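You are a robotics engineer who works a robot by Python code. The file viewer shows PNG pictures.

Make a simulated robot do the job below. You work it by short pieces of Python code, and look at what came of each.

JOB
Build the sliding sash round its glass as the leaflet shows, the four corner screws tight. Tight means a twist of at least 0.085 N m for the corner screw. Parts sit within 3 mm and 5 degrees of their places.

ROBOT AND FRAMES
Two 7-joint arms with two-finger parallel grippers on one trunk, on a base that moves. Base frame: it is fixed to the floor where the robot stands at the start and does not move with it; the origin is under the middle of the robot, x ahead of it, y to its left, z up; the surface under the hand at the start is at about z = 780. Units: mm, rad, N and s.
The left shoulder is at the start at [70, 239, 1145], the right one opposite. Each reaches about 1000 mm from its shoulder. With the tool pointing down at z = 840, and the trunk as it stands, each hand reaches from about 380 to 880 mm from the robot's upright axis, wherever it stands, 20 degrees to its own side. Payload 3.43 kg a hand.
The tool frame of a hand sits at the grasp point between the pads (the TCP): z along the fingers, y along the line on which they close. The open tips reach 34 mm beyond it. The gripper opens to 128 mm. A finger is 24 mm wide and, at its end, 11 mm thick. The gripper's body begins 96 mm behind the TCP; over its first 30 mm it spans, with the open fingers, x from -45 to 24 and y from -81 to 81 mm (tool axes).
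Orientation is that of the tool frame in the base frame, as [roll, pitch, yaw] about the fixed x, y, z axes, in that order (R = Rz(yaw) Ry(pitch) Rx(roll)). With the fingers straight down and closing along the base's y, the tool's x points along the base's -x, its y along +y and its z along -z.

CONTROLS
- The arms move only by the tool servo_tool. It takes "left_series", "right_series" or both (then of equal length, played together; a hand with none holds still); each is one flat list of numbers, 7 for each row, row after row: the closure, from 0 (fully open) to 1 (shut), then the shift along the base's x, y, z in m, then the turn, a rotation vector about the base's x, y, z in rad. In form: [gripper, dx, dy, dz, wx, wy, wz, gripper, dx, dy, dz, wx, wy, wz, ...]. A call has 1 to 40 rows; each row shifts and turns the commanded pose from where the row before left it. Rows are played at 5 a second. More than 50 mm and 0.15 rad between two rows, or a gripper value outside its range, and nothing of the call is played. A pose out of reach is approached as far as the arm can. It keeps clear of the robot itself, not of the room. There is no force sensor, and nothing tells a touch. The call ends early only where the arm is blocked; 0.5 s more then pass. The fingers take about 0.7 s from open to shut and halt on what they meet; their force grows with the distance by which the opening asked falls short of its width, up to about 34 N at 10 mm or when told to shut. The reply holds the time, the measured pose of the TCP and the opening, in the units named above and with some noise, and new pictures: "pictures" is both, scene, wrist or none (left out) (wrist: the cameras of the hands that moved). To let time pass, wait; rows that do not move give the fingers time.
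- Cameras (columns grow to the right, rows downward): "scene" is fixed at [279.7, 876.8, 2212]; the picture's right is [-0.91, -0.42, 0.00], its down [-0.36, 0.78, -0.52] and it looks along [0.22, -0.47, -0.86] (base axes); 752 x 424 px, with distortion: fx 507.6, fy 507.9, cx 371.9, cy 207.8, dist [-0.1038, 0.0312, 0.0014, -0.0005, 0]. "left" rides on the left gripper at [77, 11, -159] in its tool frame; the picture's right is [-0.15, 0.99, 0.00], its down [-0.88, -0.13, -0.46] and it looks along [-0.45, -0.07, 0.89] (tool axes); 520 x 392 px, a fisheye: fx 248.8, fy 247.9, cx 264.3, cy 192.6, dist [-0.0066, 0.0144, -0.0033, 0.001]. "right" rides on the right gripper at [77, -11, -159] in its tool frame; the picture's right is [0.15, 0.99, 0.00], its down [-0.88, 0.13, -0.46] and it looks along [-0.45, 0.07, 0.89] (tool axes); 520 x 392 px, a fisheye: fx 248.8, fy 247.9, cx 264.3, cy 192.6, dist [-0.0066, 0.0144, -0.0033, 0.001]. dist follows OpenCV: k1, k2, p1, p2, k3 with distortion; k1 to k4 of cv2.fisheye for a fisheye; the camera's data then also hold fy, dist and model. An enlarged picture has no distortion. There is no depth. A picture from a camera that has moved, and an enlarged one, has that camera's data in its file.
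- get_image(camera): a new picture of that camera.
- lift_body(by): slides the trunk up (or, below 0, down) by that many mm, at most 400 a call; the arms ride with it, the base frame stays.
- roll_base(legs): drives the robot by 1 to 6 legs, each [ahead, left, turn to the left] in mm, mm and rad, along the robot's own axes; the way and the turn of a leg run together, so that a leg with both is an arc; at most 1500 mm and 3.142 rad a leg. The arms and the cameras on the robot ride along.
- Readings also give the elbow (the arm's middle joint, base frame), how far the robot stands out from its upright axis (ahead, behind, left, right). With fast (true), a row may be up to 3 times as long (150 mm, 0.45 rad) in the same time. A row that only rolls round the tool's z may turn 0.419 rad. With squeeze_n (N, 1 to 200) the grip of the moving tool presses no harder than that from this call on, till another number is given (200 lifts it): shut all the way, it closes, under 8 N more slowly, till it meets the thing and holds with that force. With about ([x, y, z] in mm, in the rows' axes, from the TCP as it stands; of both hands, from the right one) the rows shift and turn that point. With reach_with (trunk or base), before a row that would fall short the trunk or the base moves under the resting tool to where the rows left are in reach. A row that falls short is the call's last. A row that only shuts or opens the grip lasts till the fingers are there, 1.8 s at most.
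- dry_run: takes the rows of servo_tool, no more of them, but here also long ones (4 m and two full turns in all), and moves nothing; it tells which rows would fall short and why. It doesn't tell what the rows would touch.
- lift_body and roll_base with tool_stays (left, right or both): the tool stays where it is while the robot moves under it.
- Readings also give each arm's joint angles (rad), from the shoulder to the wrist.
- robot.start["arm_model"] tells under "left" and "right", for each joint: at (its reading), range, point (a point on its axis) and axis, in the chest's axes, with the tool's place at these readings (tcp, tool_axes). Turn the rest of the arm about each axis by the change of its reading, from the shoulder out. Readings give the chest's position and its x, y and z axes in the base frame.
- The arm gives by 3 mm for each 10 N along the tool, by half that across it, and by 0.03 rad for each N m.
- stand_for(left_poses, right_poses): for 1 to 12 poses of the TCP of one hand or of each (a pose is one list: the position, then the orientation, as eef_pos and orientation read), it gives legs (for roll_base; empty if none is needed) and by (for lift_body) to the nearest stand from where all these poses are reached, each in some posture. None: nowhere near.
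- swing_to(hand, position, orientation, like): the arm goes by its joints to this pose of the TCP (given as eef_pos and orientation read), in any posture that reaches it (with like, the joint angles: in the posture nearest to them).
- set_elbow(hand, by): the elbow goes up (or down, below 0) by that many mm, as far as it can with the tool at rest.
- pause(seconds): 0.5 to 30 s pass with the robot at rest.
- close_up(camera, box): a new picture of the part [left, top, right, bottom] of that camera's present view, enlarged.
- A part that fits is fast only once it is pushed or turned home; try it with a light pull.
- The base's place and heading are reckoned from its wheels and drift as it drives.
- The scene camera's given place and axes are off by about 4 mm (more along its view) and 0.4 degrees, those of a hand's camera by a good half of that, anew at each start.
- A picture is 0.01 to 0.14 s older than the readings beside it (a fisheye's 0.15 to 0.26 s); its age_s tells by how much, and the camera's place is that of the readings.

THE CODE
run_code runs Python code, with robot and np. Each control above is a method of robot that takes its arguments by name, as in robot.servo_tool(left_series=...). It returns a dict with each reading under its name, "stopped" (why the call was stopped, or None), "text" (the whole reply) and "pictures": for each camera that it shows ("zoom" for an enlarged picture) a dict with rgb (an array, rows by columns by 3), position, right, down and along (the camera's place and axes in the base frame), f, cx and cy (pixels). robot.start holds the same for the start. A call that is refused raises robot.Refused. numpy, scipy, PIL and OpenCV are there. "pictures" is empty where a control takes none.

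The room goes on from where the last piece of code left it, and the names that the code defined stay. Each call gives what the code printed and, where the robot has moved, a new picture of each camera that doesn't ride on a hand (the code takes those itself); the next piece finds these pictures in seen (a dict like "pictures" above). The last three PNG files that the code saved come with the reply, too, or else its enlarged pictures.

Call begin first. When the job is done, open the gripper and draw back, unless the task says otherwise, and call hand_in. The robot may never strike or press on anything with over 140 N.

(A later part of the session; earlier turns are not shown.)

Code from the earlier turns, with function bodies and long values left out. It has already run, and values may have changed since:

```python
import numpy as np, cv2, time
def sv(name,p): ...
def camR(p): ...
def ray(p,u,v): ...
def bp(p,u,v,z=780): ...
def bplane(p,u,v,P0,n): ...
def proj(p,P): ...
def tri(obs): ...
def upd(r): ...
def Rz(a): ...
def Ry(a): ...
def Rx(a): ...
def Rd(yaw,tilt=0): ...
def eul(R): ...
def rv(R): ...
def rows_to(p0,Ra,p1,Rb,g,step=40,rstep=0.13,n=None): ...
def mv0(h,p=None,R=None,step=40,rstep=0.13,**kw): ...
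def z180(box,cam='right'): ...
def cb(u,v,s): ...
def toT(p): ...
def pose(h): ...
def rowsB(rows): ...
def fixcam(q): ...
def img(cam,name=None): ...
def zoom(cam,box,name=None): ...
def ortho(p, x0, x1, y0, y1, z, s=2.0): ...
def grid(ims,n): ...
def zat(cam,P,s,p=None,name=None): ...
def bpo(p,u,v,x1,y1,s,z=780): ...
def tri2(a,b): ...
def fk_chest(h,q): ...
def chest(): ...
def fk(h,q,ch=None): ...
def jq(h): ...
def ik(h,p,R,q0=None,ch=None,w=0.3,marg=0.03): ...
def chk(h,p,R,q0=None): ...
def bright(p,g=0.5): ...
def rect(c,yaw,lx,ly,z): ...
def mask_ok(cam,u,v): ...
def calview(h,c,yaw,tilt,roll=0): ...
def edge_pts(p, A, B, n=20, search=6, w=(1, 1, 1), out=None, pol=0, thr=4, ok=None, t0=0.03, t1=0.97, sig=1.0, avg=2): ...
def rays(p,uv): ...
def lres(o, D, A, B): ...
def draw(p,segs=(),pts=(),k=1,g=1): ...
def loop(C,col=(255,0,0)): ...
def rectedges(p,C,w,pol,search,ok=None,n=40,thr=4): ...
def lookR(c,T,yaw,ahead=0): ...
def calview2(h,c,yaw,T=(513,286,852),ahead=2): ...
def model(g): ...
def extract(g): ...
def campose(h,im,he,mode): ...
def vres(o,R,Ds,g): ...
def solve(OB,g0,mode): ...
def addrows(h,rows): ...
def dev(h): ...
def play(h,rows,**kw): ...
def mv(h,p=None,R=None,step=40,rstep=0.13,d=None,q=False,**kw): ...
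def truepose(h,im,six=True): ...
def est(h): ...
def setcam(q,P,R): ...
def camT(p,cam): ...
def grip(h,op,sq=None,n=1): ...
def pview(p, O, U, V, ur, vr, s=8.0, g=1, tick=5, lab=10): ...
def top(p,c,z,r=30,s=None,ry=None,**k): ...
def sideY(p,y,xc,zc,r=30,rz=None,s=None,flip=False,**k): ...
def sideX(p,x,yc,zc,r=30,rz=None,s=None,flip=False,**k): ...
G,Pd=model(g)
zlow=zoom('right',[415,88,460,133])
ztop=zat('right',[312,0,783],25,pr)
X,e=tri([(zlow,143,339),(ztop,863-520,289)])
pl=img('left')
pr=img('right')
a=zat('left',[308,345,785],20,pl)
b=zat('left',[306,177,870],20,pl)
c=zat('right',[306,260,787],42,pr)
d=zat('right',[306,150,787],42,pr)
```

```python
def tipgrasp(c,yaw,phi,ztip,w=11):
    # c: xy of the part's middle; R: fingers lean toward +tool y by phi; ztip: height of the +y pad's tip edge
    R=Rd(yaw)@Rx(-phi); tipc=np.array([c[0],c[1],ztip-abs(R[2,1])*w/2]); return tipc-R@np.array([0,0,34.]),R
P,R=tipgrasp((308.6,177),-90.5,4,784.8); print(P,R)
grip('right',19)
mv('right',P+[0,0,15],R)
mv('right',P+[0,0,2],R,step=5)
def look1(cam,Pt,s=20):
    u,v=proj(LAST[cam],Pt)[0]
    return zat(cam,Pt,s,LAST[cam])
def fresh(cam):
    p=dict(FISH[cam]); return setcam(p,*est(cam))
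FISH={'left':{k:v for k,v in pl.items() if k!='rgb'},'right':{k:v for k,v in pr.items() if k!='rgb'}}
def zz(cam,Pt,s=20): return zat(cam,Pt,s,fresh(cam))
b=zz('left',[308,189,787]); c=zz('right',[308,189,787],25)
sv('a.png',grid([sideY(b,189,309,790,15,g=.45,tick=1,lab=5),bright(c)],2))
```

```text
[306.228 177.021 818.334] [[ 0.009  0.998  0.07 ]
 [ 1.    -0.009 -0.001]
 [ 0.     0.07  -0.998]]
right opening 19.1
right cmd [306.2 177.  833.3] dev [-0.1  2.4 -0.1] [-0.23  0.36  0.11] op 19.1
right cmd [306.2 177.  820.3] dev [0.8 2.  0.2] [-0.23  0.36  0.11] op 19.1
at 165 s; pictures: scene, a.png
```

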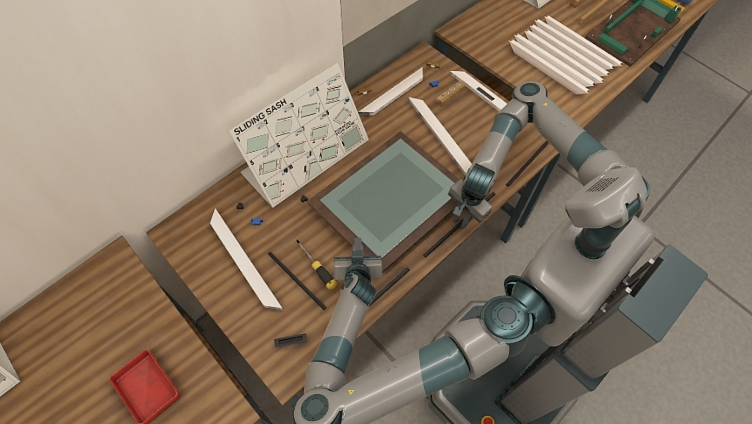

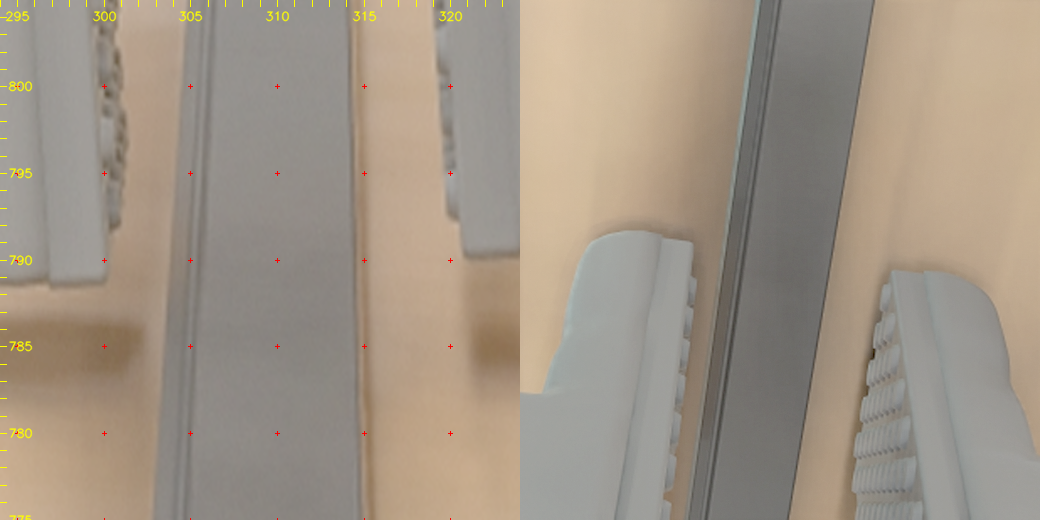

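```python
mv('right',d=[-0.8,0,-2.3])
b0=zz('left',[308,189,787])
grip('right',0,sq=6)
b1=zz('left',[308,189,787])
mv('right',d=[0,0,10],step=5)
b2=zz('left',[308,189,797]); c=zz('right',[308,189,797],25)
sv('a.png',grid([sideY(b0,189,309,790,15,g=.45,tick=1,lab=5),sideY(b1,189,309,790,15,g=.45,tick=1,lab=5),sideY(b2,189,309,797,15,g=.45,tick=1,lab=5),bright(c)],2))
```

```text
right cmd [305.4 177.  818. ] dev [-0.1  0.6  0.6] [-0.23  0.36  0.11] op 19.1
right opening 10.7
right cmd [305.4 177.  828. ] dev [1.1 2.3 0.1] [-0.11  0.24  0.11] op 10.7
at 168 s; pictures: scene, a.png
```

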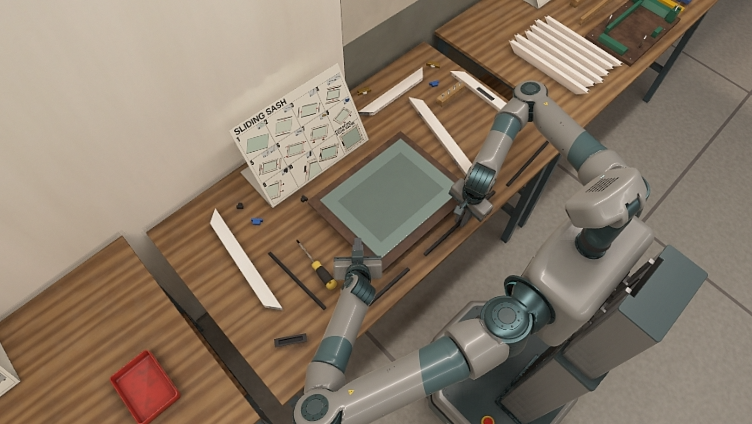

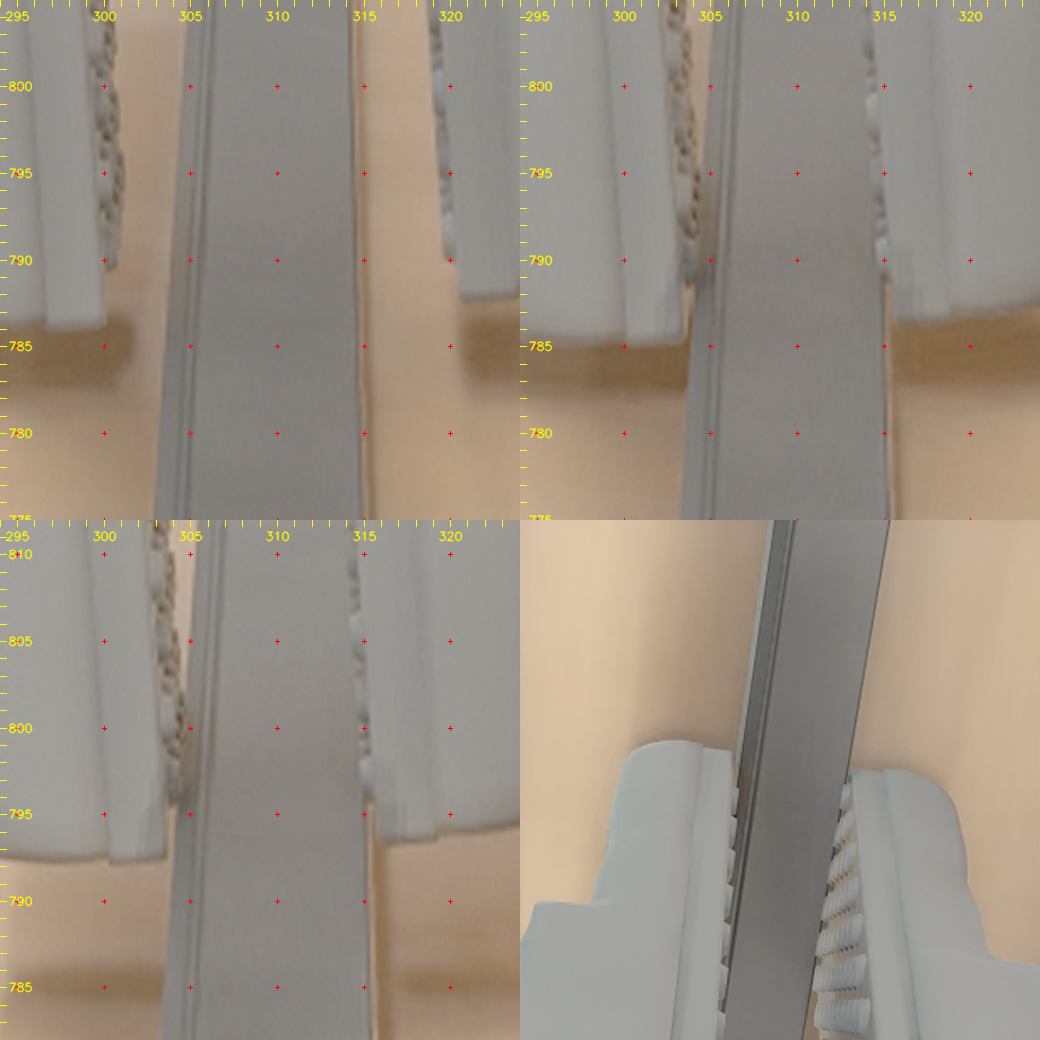

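```python
mv('right',[305.4,177,890],step=20)
GEDGE=dict(near=((G[2]+G[3])/2),far=((G[0]+G[1])/2),left=((G[0]+G[3])/2),right=((G[1]+G[2])/2)); print(GEDGE)
mv('right',[352,291.4,890],step=20)
chk('left',[495,565,855],Rd(-47,62))
mv('left',[495,565,900],Rd(-47,62))
mv('left',[495,565,850],Rd(-47,62)); print(jq('left'))
upd(robot.pause(seconds=0.5))
pl=img('left'); print(pl['position'])
b=zz('left',[365,400,852],25)
sv('a.png',grid([pl,bright(b)[::-1,::-1]],2))
```

```text
right cmd [305.4 177.  890. ] dev [ 1.4  1.8 -0.7] [-0.11  0.24  0.11] op 10.7
{'near': array([373.961, 291.434, 848.867]), 'far': array([650.617, 289.241, 848.867]), 'left': array([513.702, 468.613, 848.867]), 'right': array([510.876, 112.062, 848.867])}
right cmd [352.  291.4 890. ] dev [-0.2 -0.5 -0.9] [0.06 0.01 0.11] op 10.7
[ 1.649  1.285 -2.223  1.987 -2.686 -0.066 -2.29 ] err 0.0 elbow [ 124.  892. 1143.] wrist [353. 717. 966.]
left cmd [495. 565. 900.] dev [ 0.7  0.1 -1.5] [ 0.03 -0.03  0.01] op 0.0
left cmd [495. 565. 850.] dev [ 0.4 -0.4 -1.1] [ 0.07 -0.07  0.11] op 0.0
[ 1.688  1.29  -2.255  2.002 -2.616 -0.059 -2.356]
[379.87  700.938 857.097]
at 175 s; pictures: scene, a.png
```

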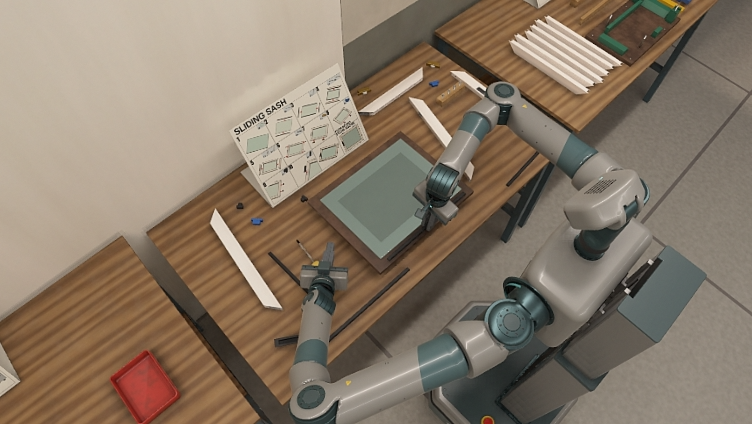

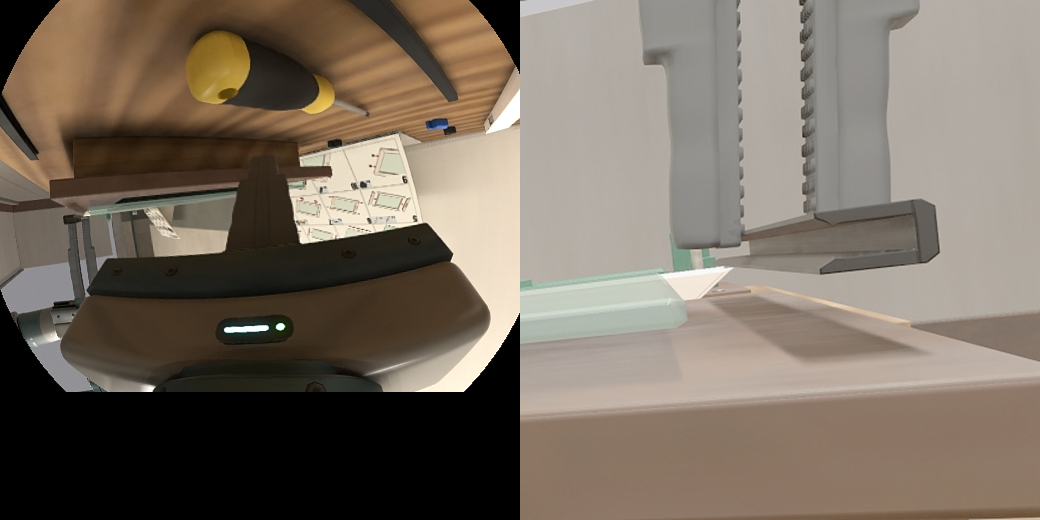

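```python
def s3(b,xc,zc,ys,flip=True,r=17,rz=9):
    return grid([sideY(b,y,xc,zc,r,rz,24,g=.55,tick=1,lab=5,flip=flip) for y in ys],1)
sv('a.png',s3(b,365,853,[459.4,303.4,123.4]))
```

```text
at 175 s; pictures: a.png
```

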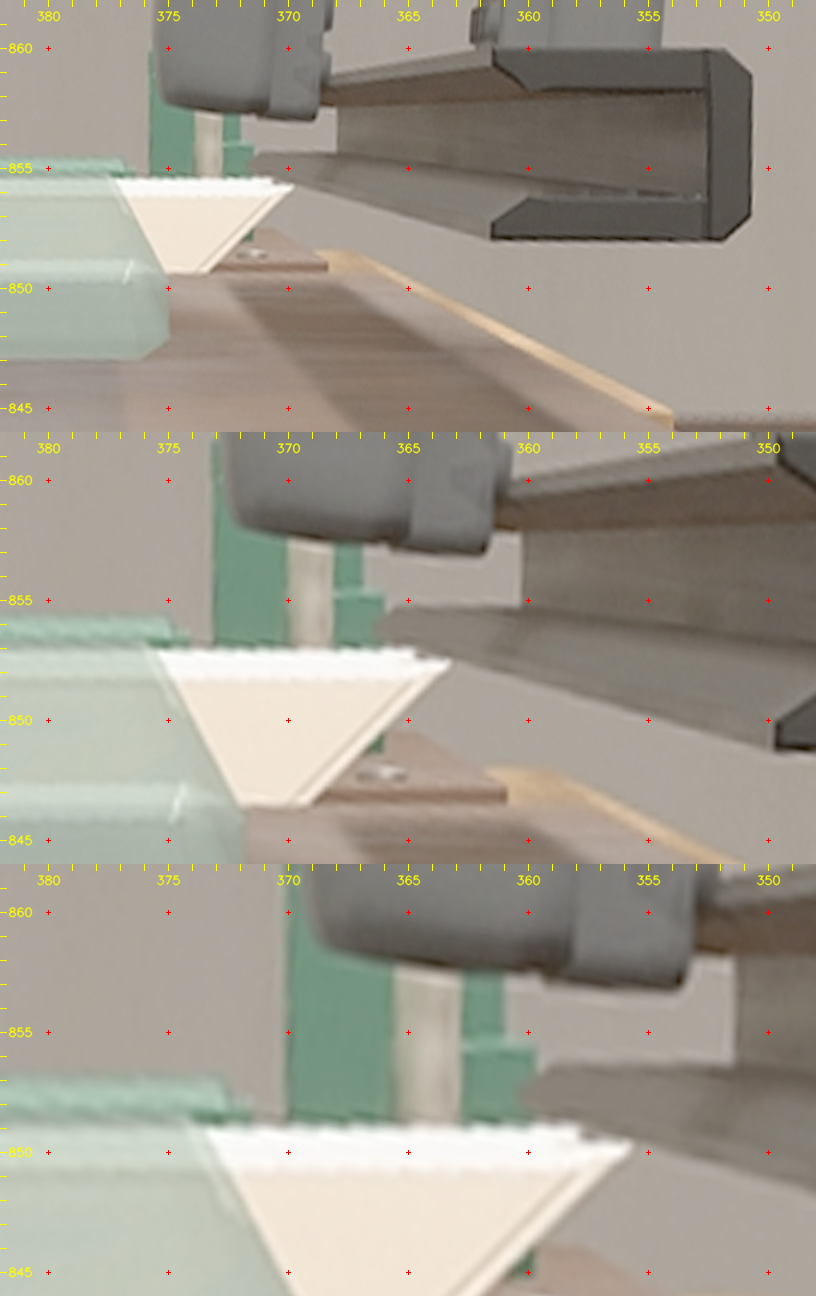

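```python
mv('right',d=[0,0,4]); mv('right',d=[30,0,0]); mv('right',d=[0,0,-3.5],step=2); upd(robot.pause(seconds=0.5))
b=zz('left',[385,400,855],22)
sv('a.png',s3(b,385,855,[459.4,303.4]))
```

```text
right cmd [352.  291.4 894. ] dev [ 0.4  1.6 -0.9] [0.06 0.01 0.11] op 10.7
right cmd [382.  291.4 894. ] dev [ 0.6  1.2 -0. ] [0.17 0.01 0.11] op 10.7
right cmd [382.  291.4 890.5] dev [ 0.2  2.2 -0.7] [0.06 0.01 0.11] op 10.7
at 178 s; pictures: scene, a.png
```

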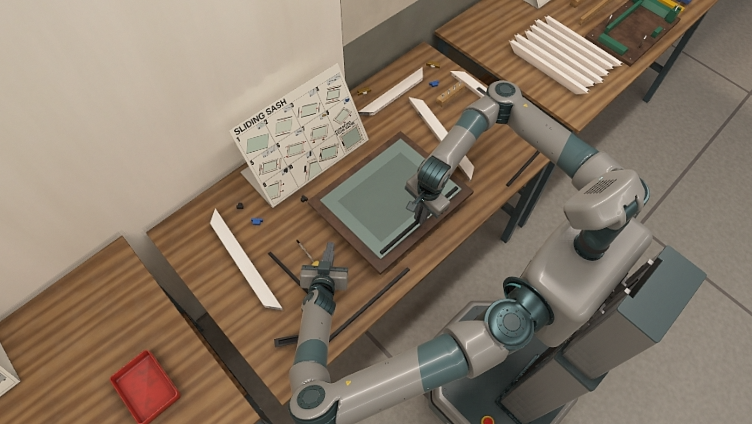

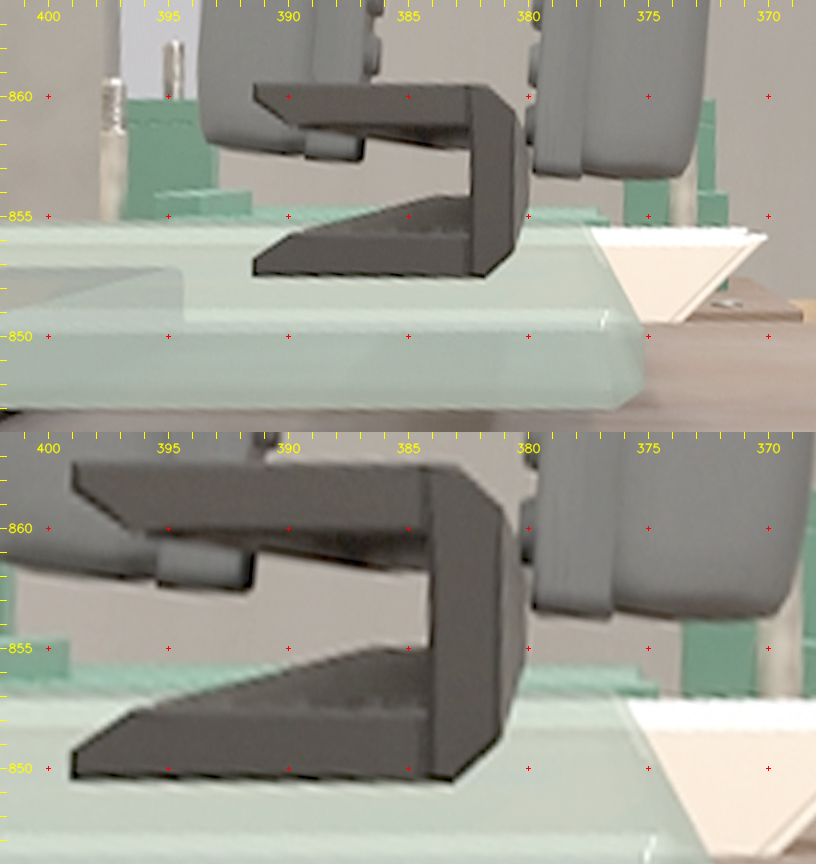

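```python
grip('right',16); b0=zz('left',[385,400,855],22)
grip('right',0,sq=6); b1=zz('left',[385,400,855],22)
mv('right',d=[0,0,6],step=3); mv('right',d=[-21,0,0],step=10); mv('right',d=[0,0,-10.5],step=3); upd(robot.pause(seconds=0.5))
b=zz('left',[372,400,852],22)
sv('a.png',grid([s3(b0,385,855,[303.4]),s3(b1,385,855,[303.4]),s3(b,370,852,[459.4]),s3(b,370,852,[303.4])],2))
```

```text
right opening 15.2
right opening 10.7
right cmd [382.  291.4 896.5] dev [-0.   0.2  0.4] [-0.17  0.19  0.05] op 10.7
right cmd [361.  291.4 896.5] dev [0.2 0.6 0.4] [-0.17  0.19  0.05] op 10.7
right cmd [361.  291.4 886. ] dev [ 0.5  0.7 -0.2] [-0.17  0.19  0.05] op 10.7
at 184 s; pictures: scene, a.png
```

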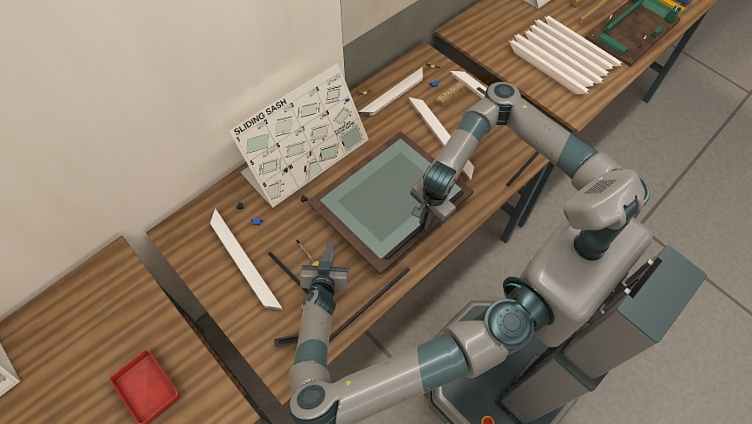

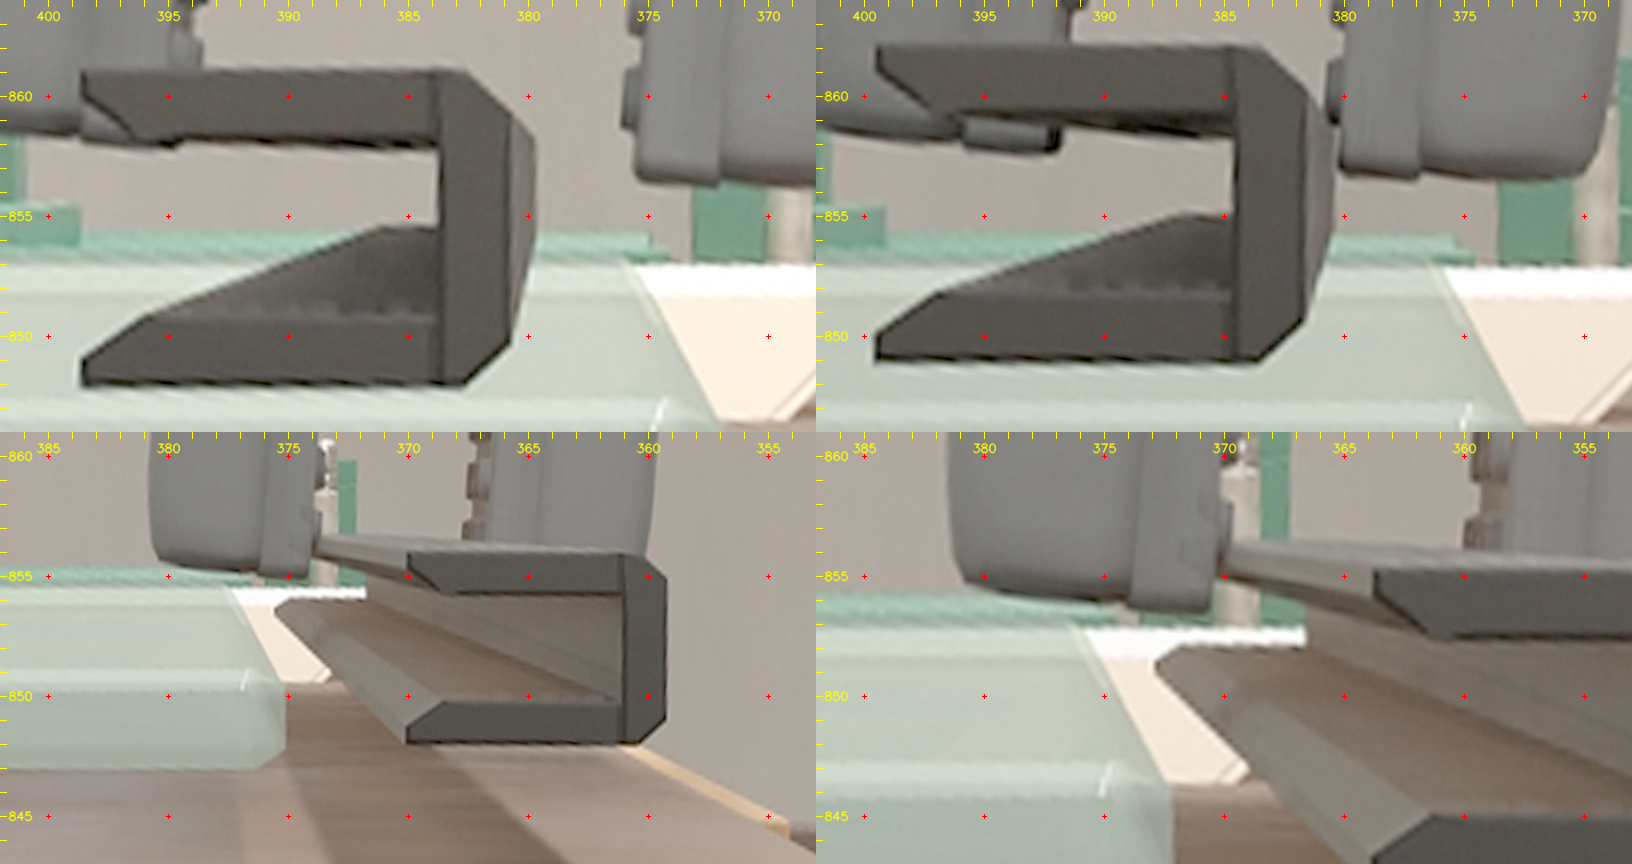

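```python
mv('right',d=[2,0,-2.0],step=1); upd(robot.pause(seconds=0.5))
b=zz('left',[372,400,852],22)
S0=camT(robot.start['pictures']['scene'],'scene'); FISH['scene']=S0
def zs(P,s=36): 
    u,v=proj(S0,P)[0]; return zoom('scene',[u-s*1.75,v-s,u+s*1.75,v+s])
s1=zs(G[3]); s2=zs(G[2])
sv('a.png',grid([s3(b,370,852,[459.4]),s3(b,370,852,[303.4])],2))
sv('b.png',grid([top(s1,G[3]+[8,-5,0],851,25),top(s2,G[2]+[8,-5,0],851,25)],2))
```

```text
right cmd [363.  291.4 884. ] dev [-0.8 -0.2  0.8] [-0.17  0.3   0.05] op 10.7
at 185 s; pictures: scene, a.png, b.png
```

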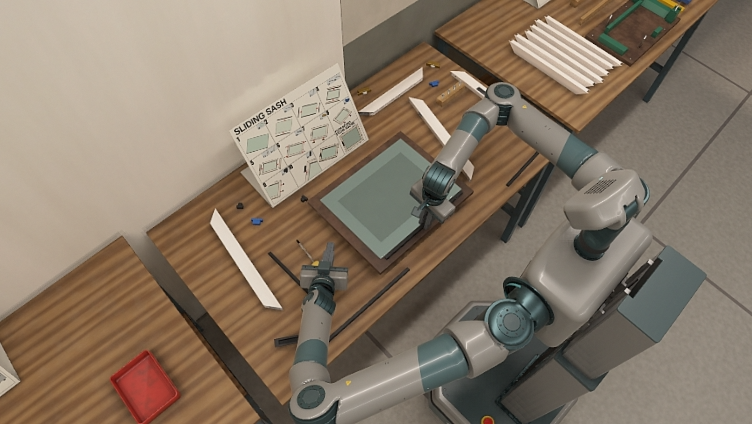

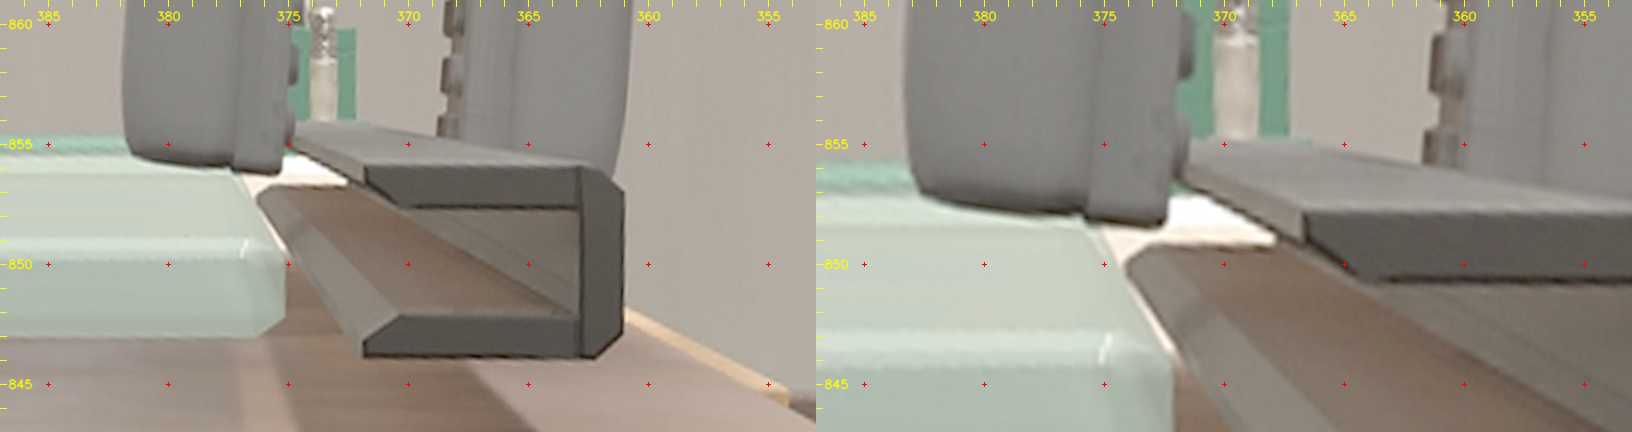

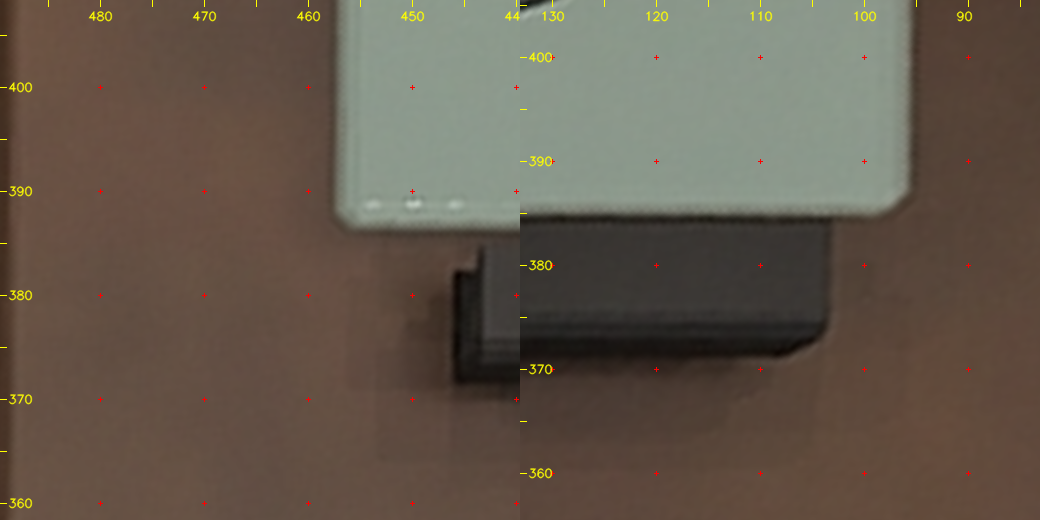

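```python
mv('right',d=[0,1.5,0]); 
mv('right',d=[6,0,0],step=1.5); upd(robot.pause(seconds=0.5))
b=zz('left',[375,400,852],22)
sv('a.png',grid([s3(b,375,852,[459.4]),s3(b,375,852,[303.4])],2))
```

```text
right cmd [363.  292.9 884. ] dev [1.4 0.5 0.8] [-0.17  0.19  0.05] op 10.7
right cmd [369.  292.9 884. ] dev [-1.3  0.7  1.5] [-0.28  0.47  0.05] op 10.7
at 187 s; pictures: scene, a.png
```

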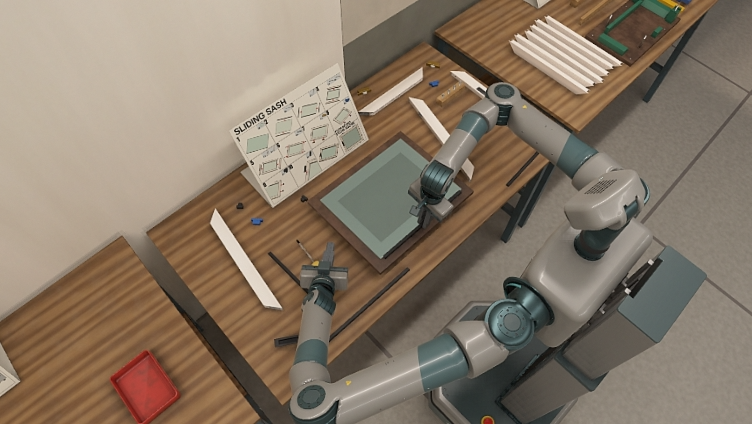

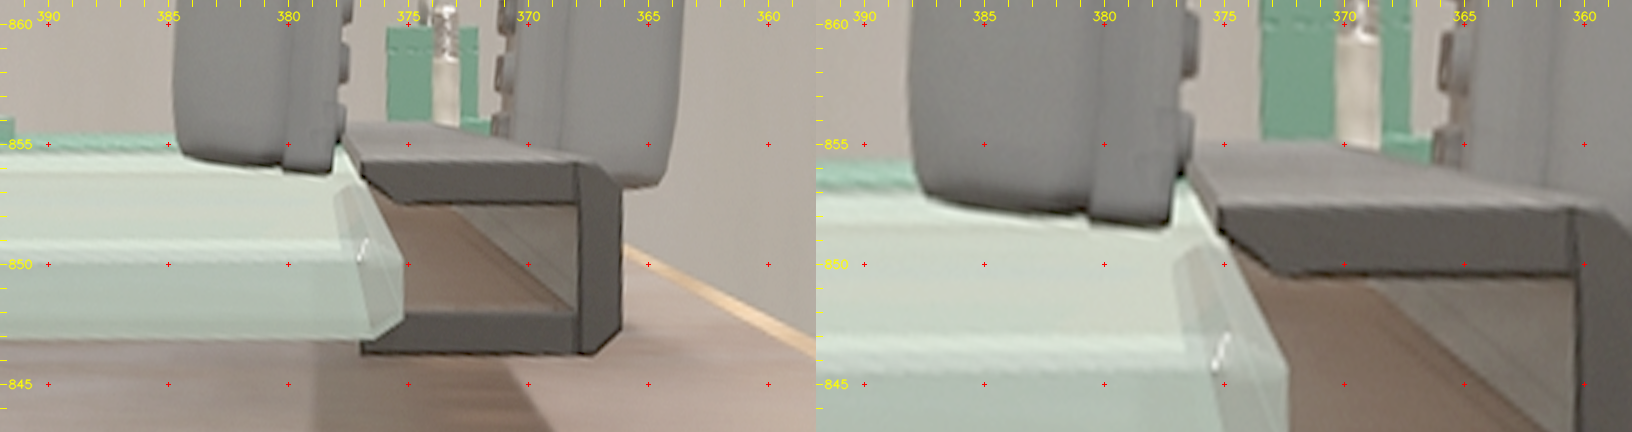

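```python
mv('right',d=[4,0,-0.3],step=1); upd(robot.pause(seconds=0.5))
b=zz('left',[375,400,852],22)
sv('a.png',grid([s3(b,375,852,[459.4]),s3(b,375,852,[303.4])],2))
```

```text
right cmd [373.  292.9 883.7] dev [-1.3  1.1 -0.4] [0.   0.24 0.34] op 10.7
at 189 s; pictures: scene, a.png
```

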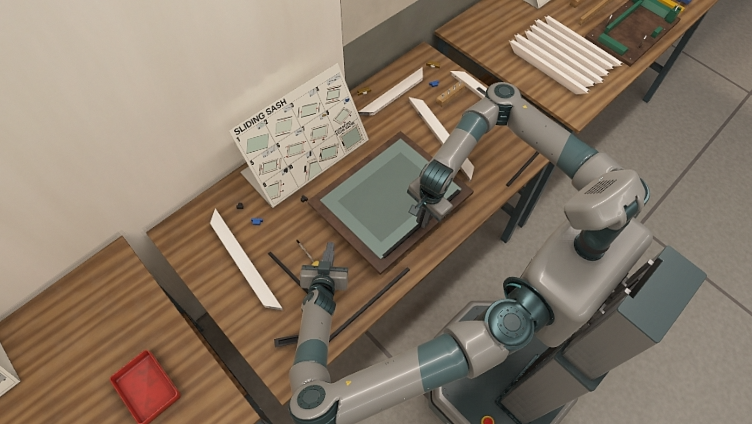

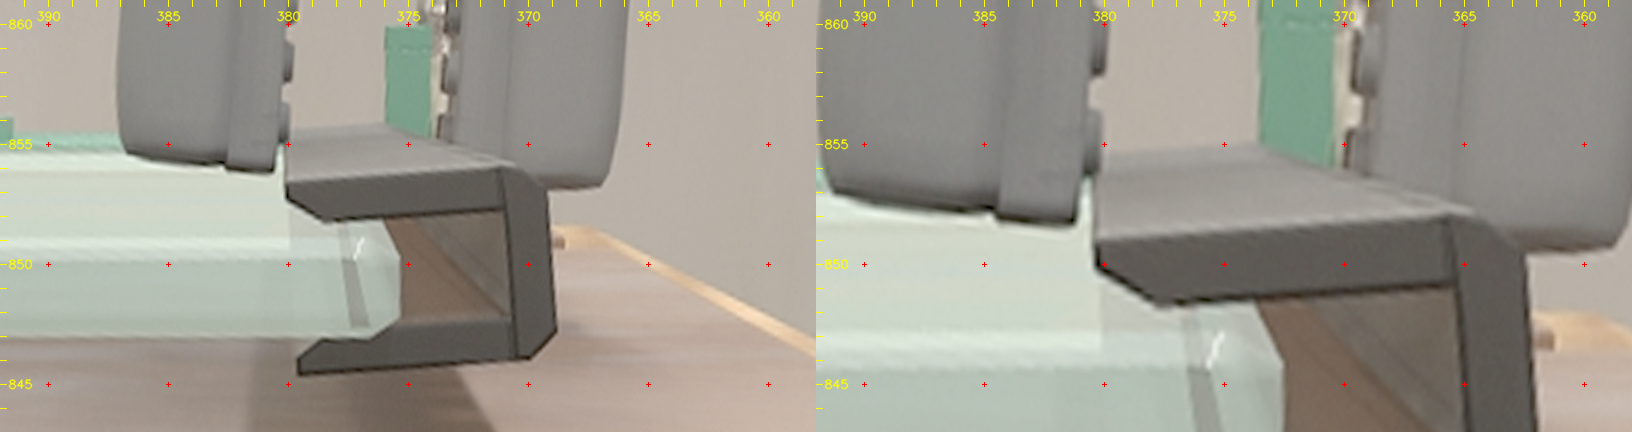

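```python
mv('right',d=[4,0,-0.3],step=1); upd(robot.pause(seconds=0.5))
b=zz('left',[375,400,852],22)
sv('a.png',grid([s3(b,378,852,[459.4]),s3(b,378,852,[303.4])],2))
```

```text
right cmd [377.  292.9 883.4] dev [-1.3  0.9  0.8] [0.   0.07 0.17] op 10.7
at 191 s; pictures: scene, a.png
```

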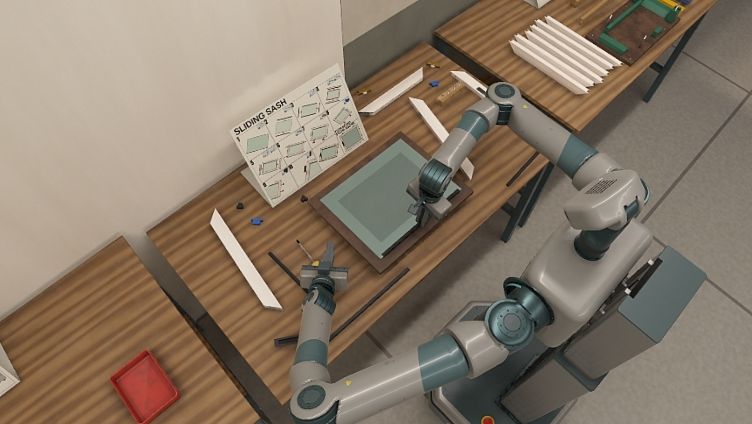

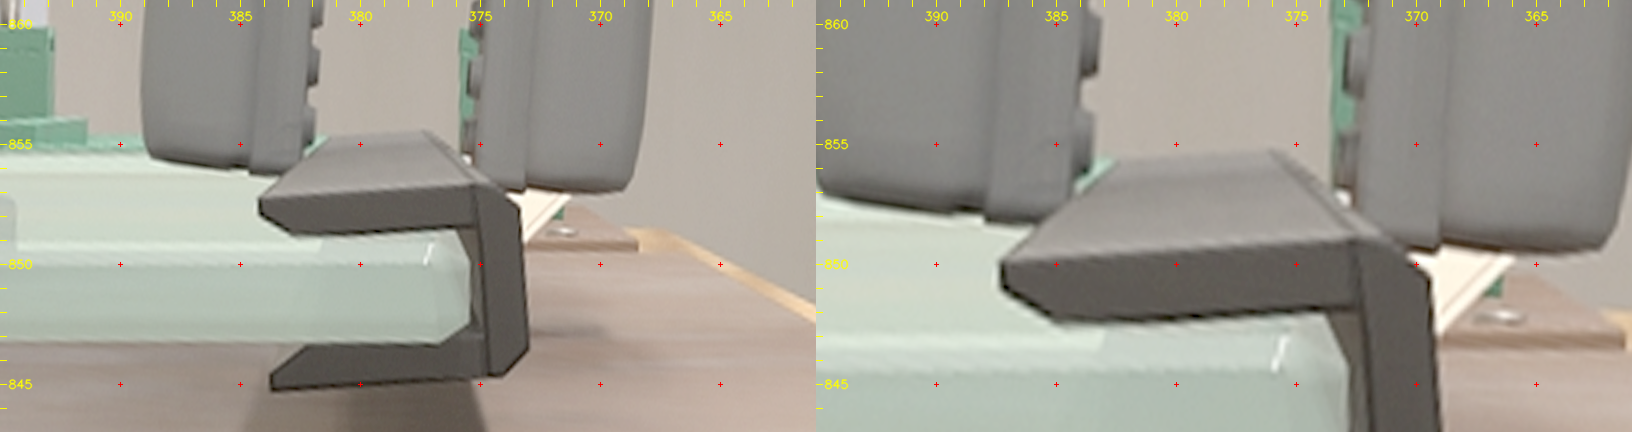

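```python
mv('right',d=[2,0,0],step=1); upd(robot.pause(seconds=0.5))
b=zz('left',[375,400,852],22)
grip('right',22); mv('right',d=[0,0,15],step=5)
b2=zz('left',[375,400,852],22)
sv('a.png',grid([s3(b,378,852,[459.4]),s3(b2,378,852,[459.4])],2))
```

```text
right cmd [379.  292.9 883.4] dev [-2.8  0.9  0.8] [-0.11  0.19  0.17] op 10.7
right opening 21.4
right cmd [379.  292.9 898.4] dev [0.7 1.2 0.4] [-0.11  0.07  0.22] op 21.4
at 194 s; pictures: scene, a.png
```

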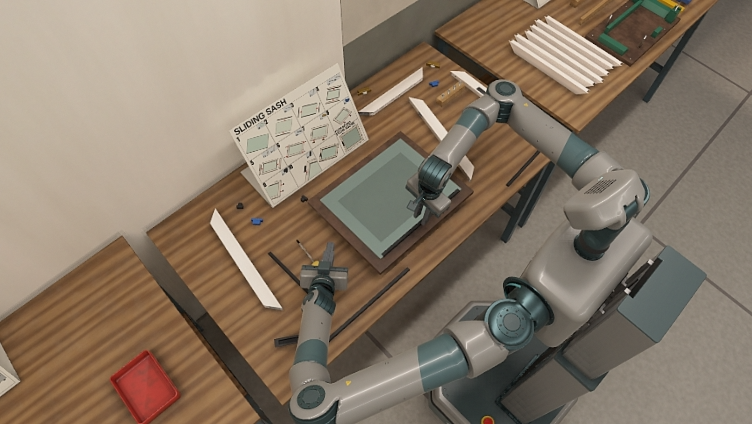

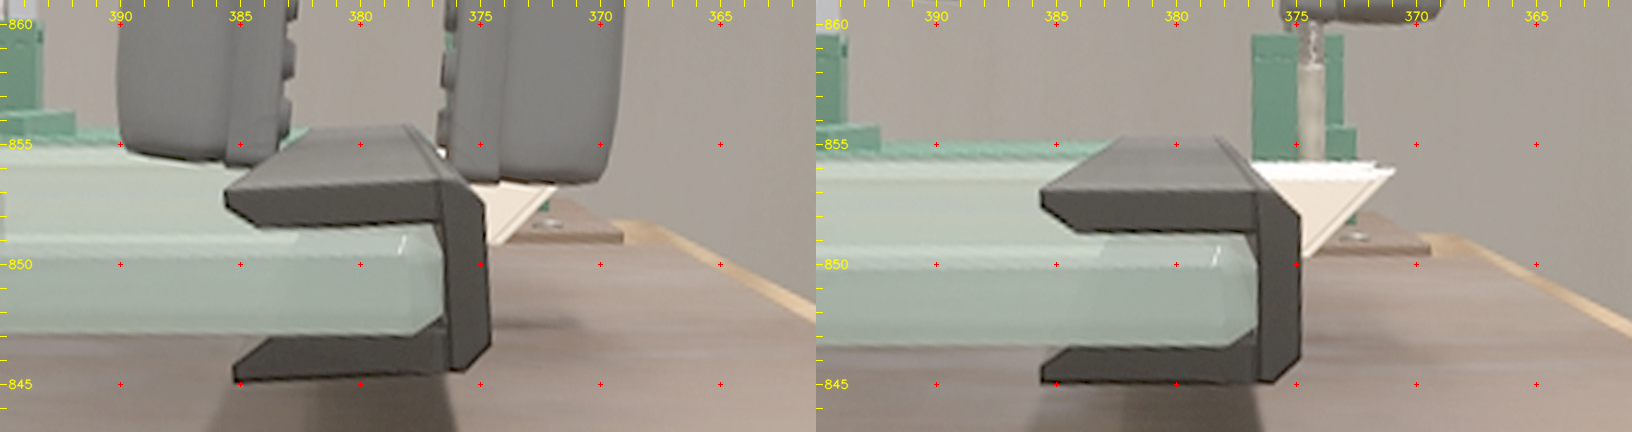

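```python
mv('right',[376.5,292.9,884],step=5); grip('right',0,sq=6)
b=zz('left',[375,400,852],22)
mv('right',d=[-4,0,0],step=1); upd(robot.pause(seconds=0.5))
b2=zz('left',[375,400,852],22)
sv('a.png',grid([s3(b,378,852,[459.4]),s3(b2,378,852,[459.4])],2))
```

```text
right cmd [376.5 292.9 884. ] dev [-1.   0.   0.6] [-0.06  0.07  0.22] op 21.4
right opening 10.8
right cmd [372.5 292.9 884. ] dev [ 2.1 -1.   0.1] [ 0.11 -0.33  0.05] op 10.8
at 197 s; pictures: scene, a.png
```

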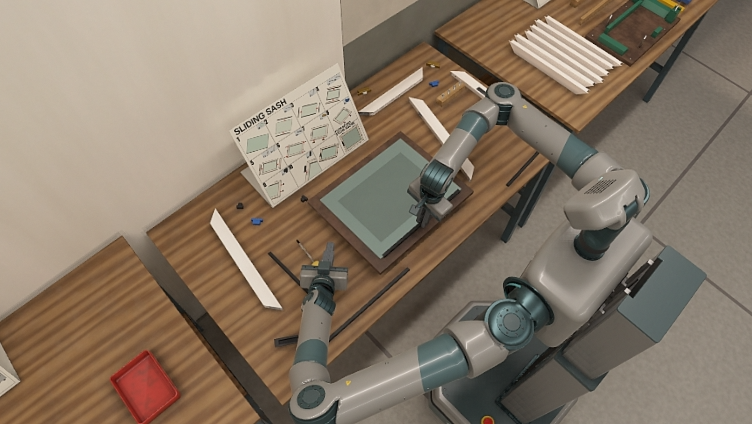

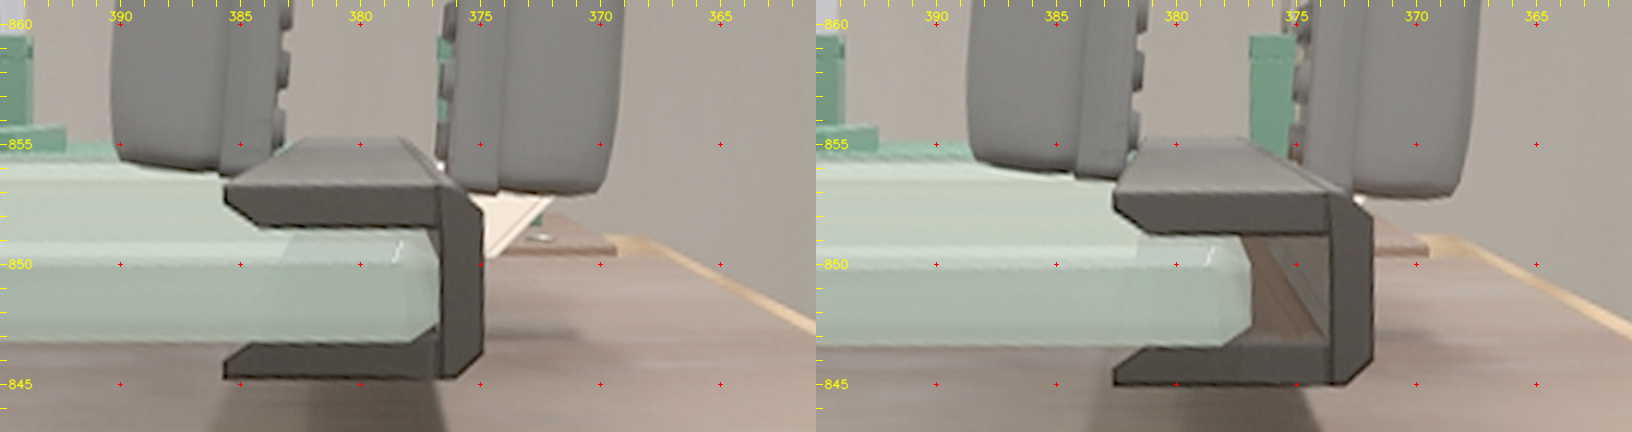

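```python
mv('right',d=[4,0,0],step=1); grip('right',30); mv('right',d=[0,0,15],step=5)
grip('right',0,sq=200)
PUSH=np.array([373.2-13,291.4,841+34.])
mv('right',PUSH+[-6,0,25],Rd(-90.45)); mv('right',PUSH+[-6,0,0],step=8)
out=[]
for d in(6,3,2,2):
    mv('right',d=[d,0,0],step=1.5); upd(robot.pause(seconds=0.5)); out.append(s3(zz('left',[375,400,852],22),378,850,[459.4]))
sv('a.png',grid(out,2))
```

```text
right cmd [376.5 292.9 884. ] dev [-0.8  0.8 -0.1] [ 0.06 -0.05  0.11] op 10.8
right opening 29.7
right cmd [376.5 292.9 899. ] dev [ 0.3 -0.8  0.4] [0.   0.01 0.17] op 29.7
right opening 0.0
right cmd [354.2 291.4 900. ] dev [ 0.4  0.6 -0.9] [-0.17  0.04  0.12] op 0.0
right cmd [354.2 291.4 875. ] dev [-0.4  1.4  0.4] [-0.17  0.09  0.12] op 0.0
right cmd [360.2 291.4 875. ] dev [-0.1  1.3  0.6] [-0.06  0.21  0.12] op 0.0
right cmd [363.2 291.4 875. ] dev [-1.6 -0.2  1.6] [0.   0.21 0.17] op 0.0
right cmd [365.2 291.4 875. ] dev [-3.4 -0.2  1.7] [0.06 0.38 0.12] op 0.0
right cmd [367.2 291.4 875. ] dev [-2.9  0.4 -0.2] [0.06 0.61 0.29] op 0.0
at 207 s; pictures: scene, a.png
```

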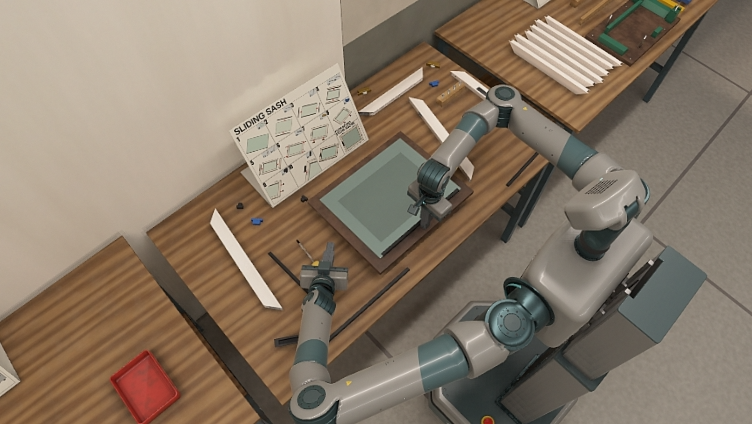

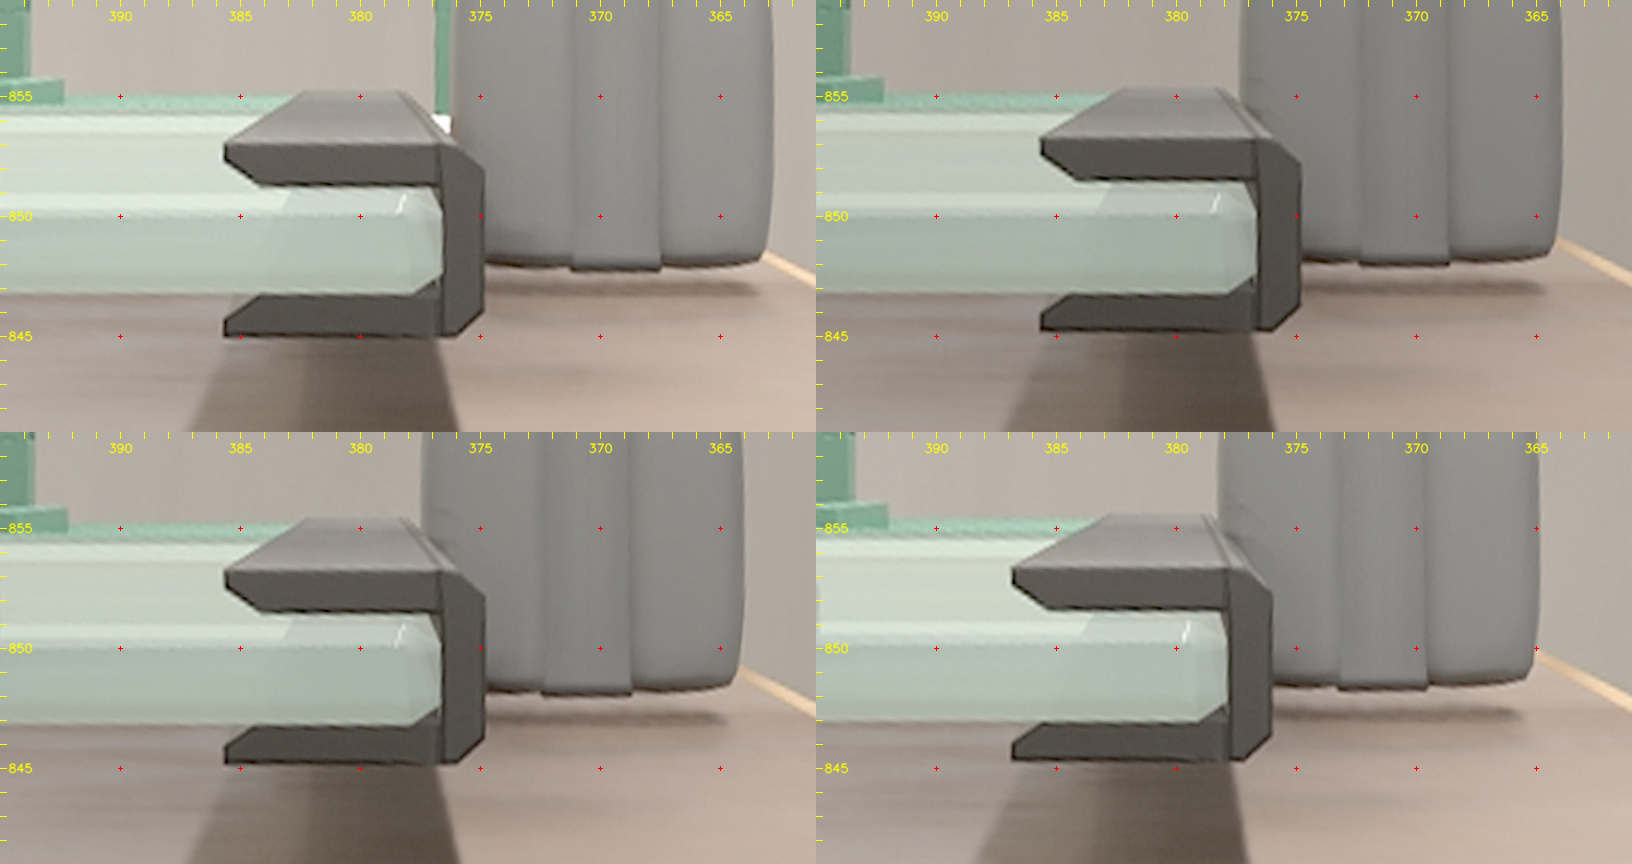

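```python
RG=tipgrasp((308.6,177),-90.5,4,784.8)[1]
mv('right',d=[-6,0,0],step=3); mv('right',d=[0,0,25]); grip('right',22)
mv('right',[377.5,292,899],RG); mv('right',[377.5,292,884],step=5); grip('right',0,sq=6)
b=zz('left',[375,400,852],22)
mv('right',d=[-4,0,0],step=1); upd(robot.pause(seconds=0.5))
b2=zz('left',[375,400,852],22)
sv('a.png',grid([s3(b,378,852,[459.4]),s3(b2,378,852,[459.4])],2))
```

```text
right cmd [361.2 291.4 875. ] dev [ 0.   0.7 -0.2] [-0.17  0.09  0.12] op 0.0
right cmd [361.2 291.4 900. ] dev [-0.4 -0.4 -0.3] [-0.17  0.09  0.12] op 0.0
right opening 21.9
right cmd [377.5 292.  899. ] dev [ 1.  -0.9  1.5] [-0.17  0.42  0.11] op 21.9
right cmd [377.5 292.  884. ] dev [ 0.7 -0.1  0.3] [-0.17  0.42  0.11] op 21.9
right opening 10.3
right cmd [373.5 292.  884. ] dev [ 0.6 -0.7  0. ] [-0.17  0.07  0.11] op 10.3
at 215 s; pictures: scene, a.png
```

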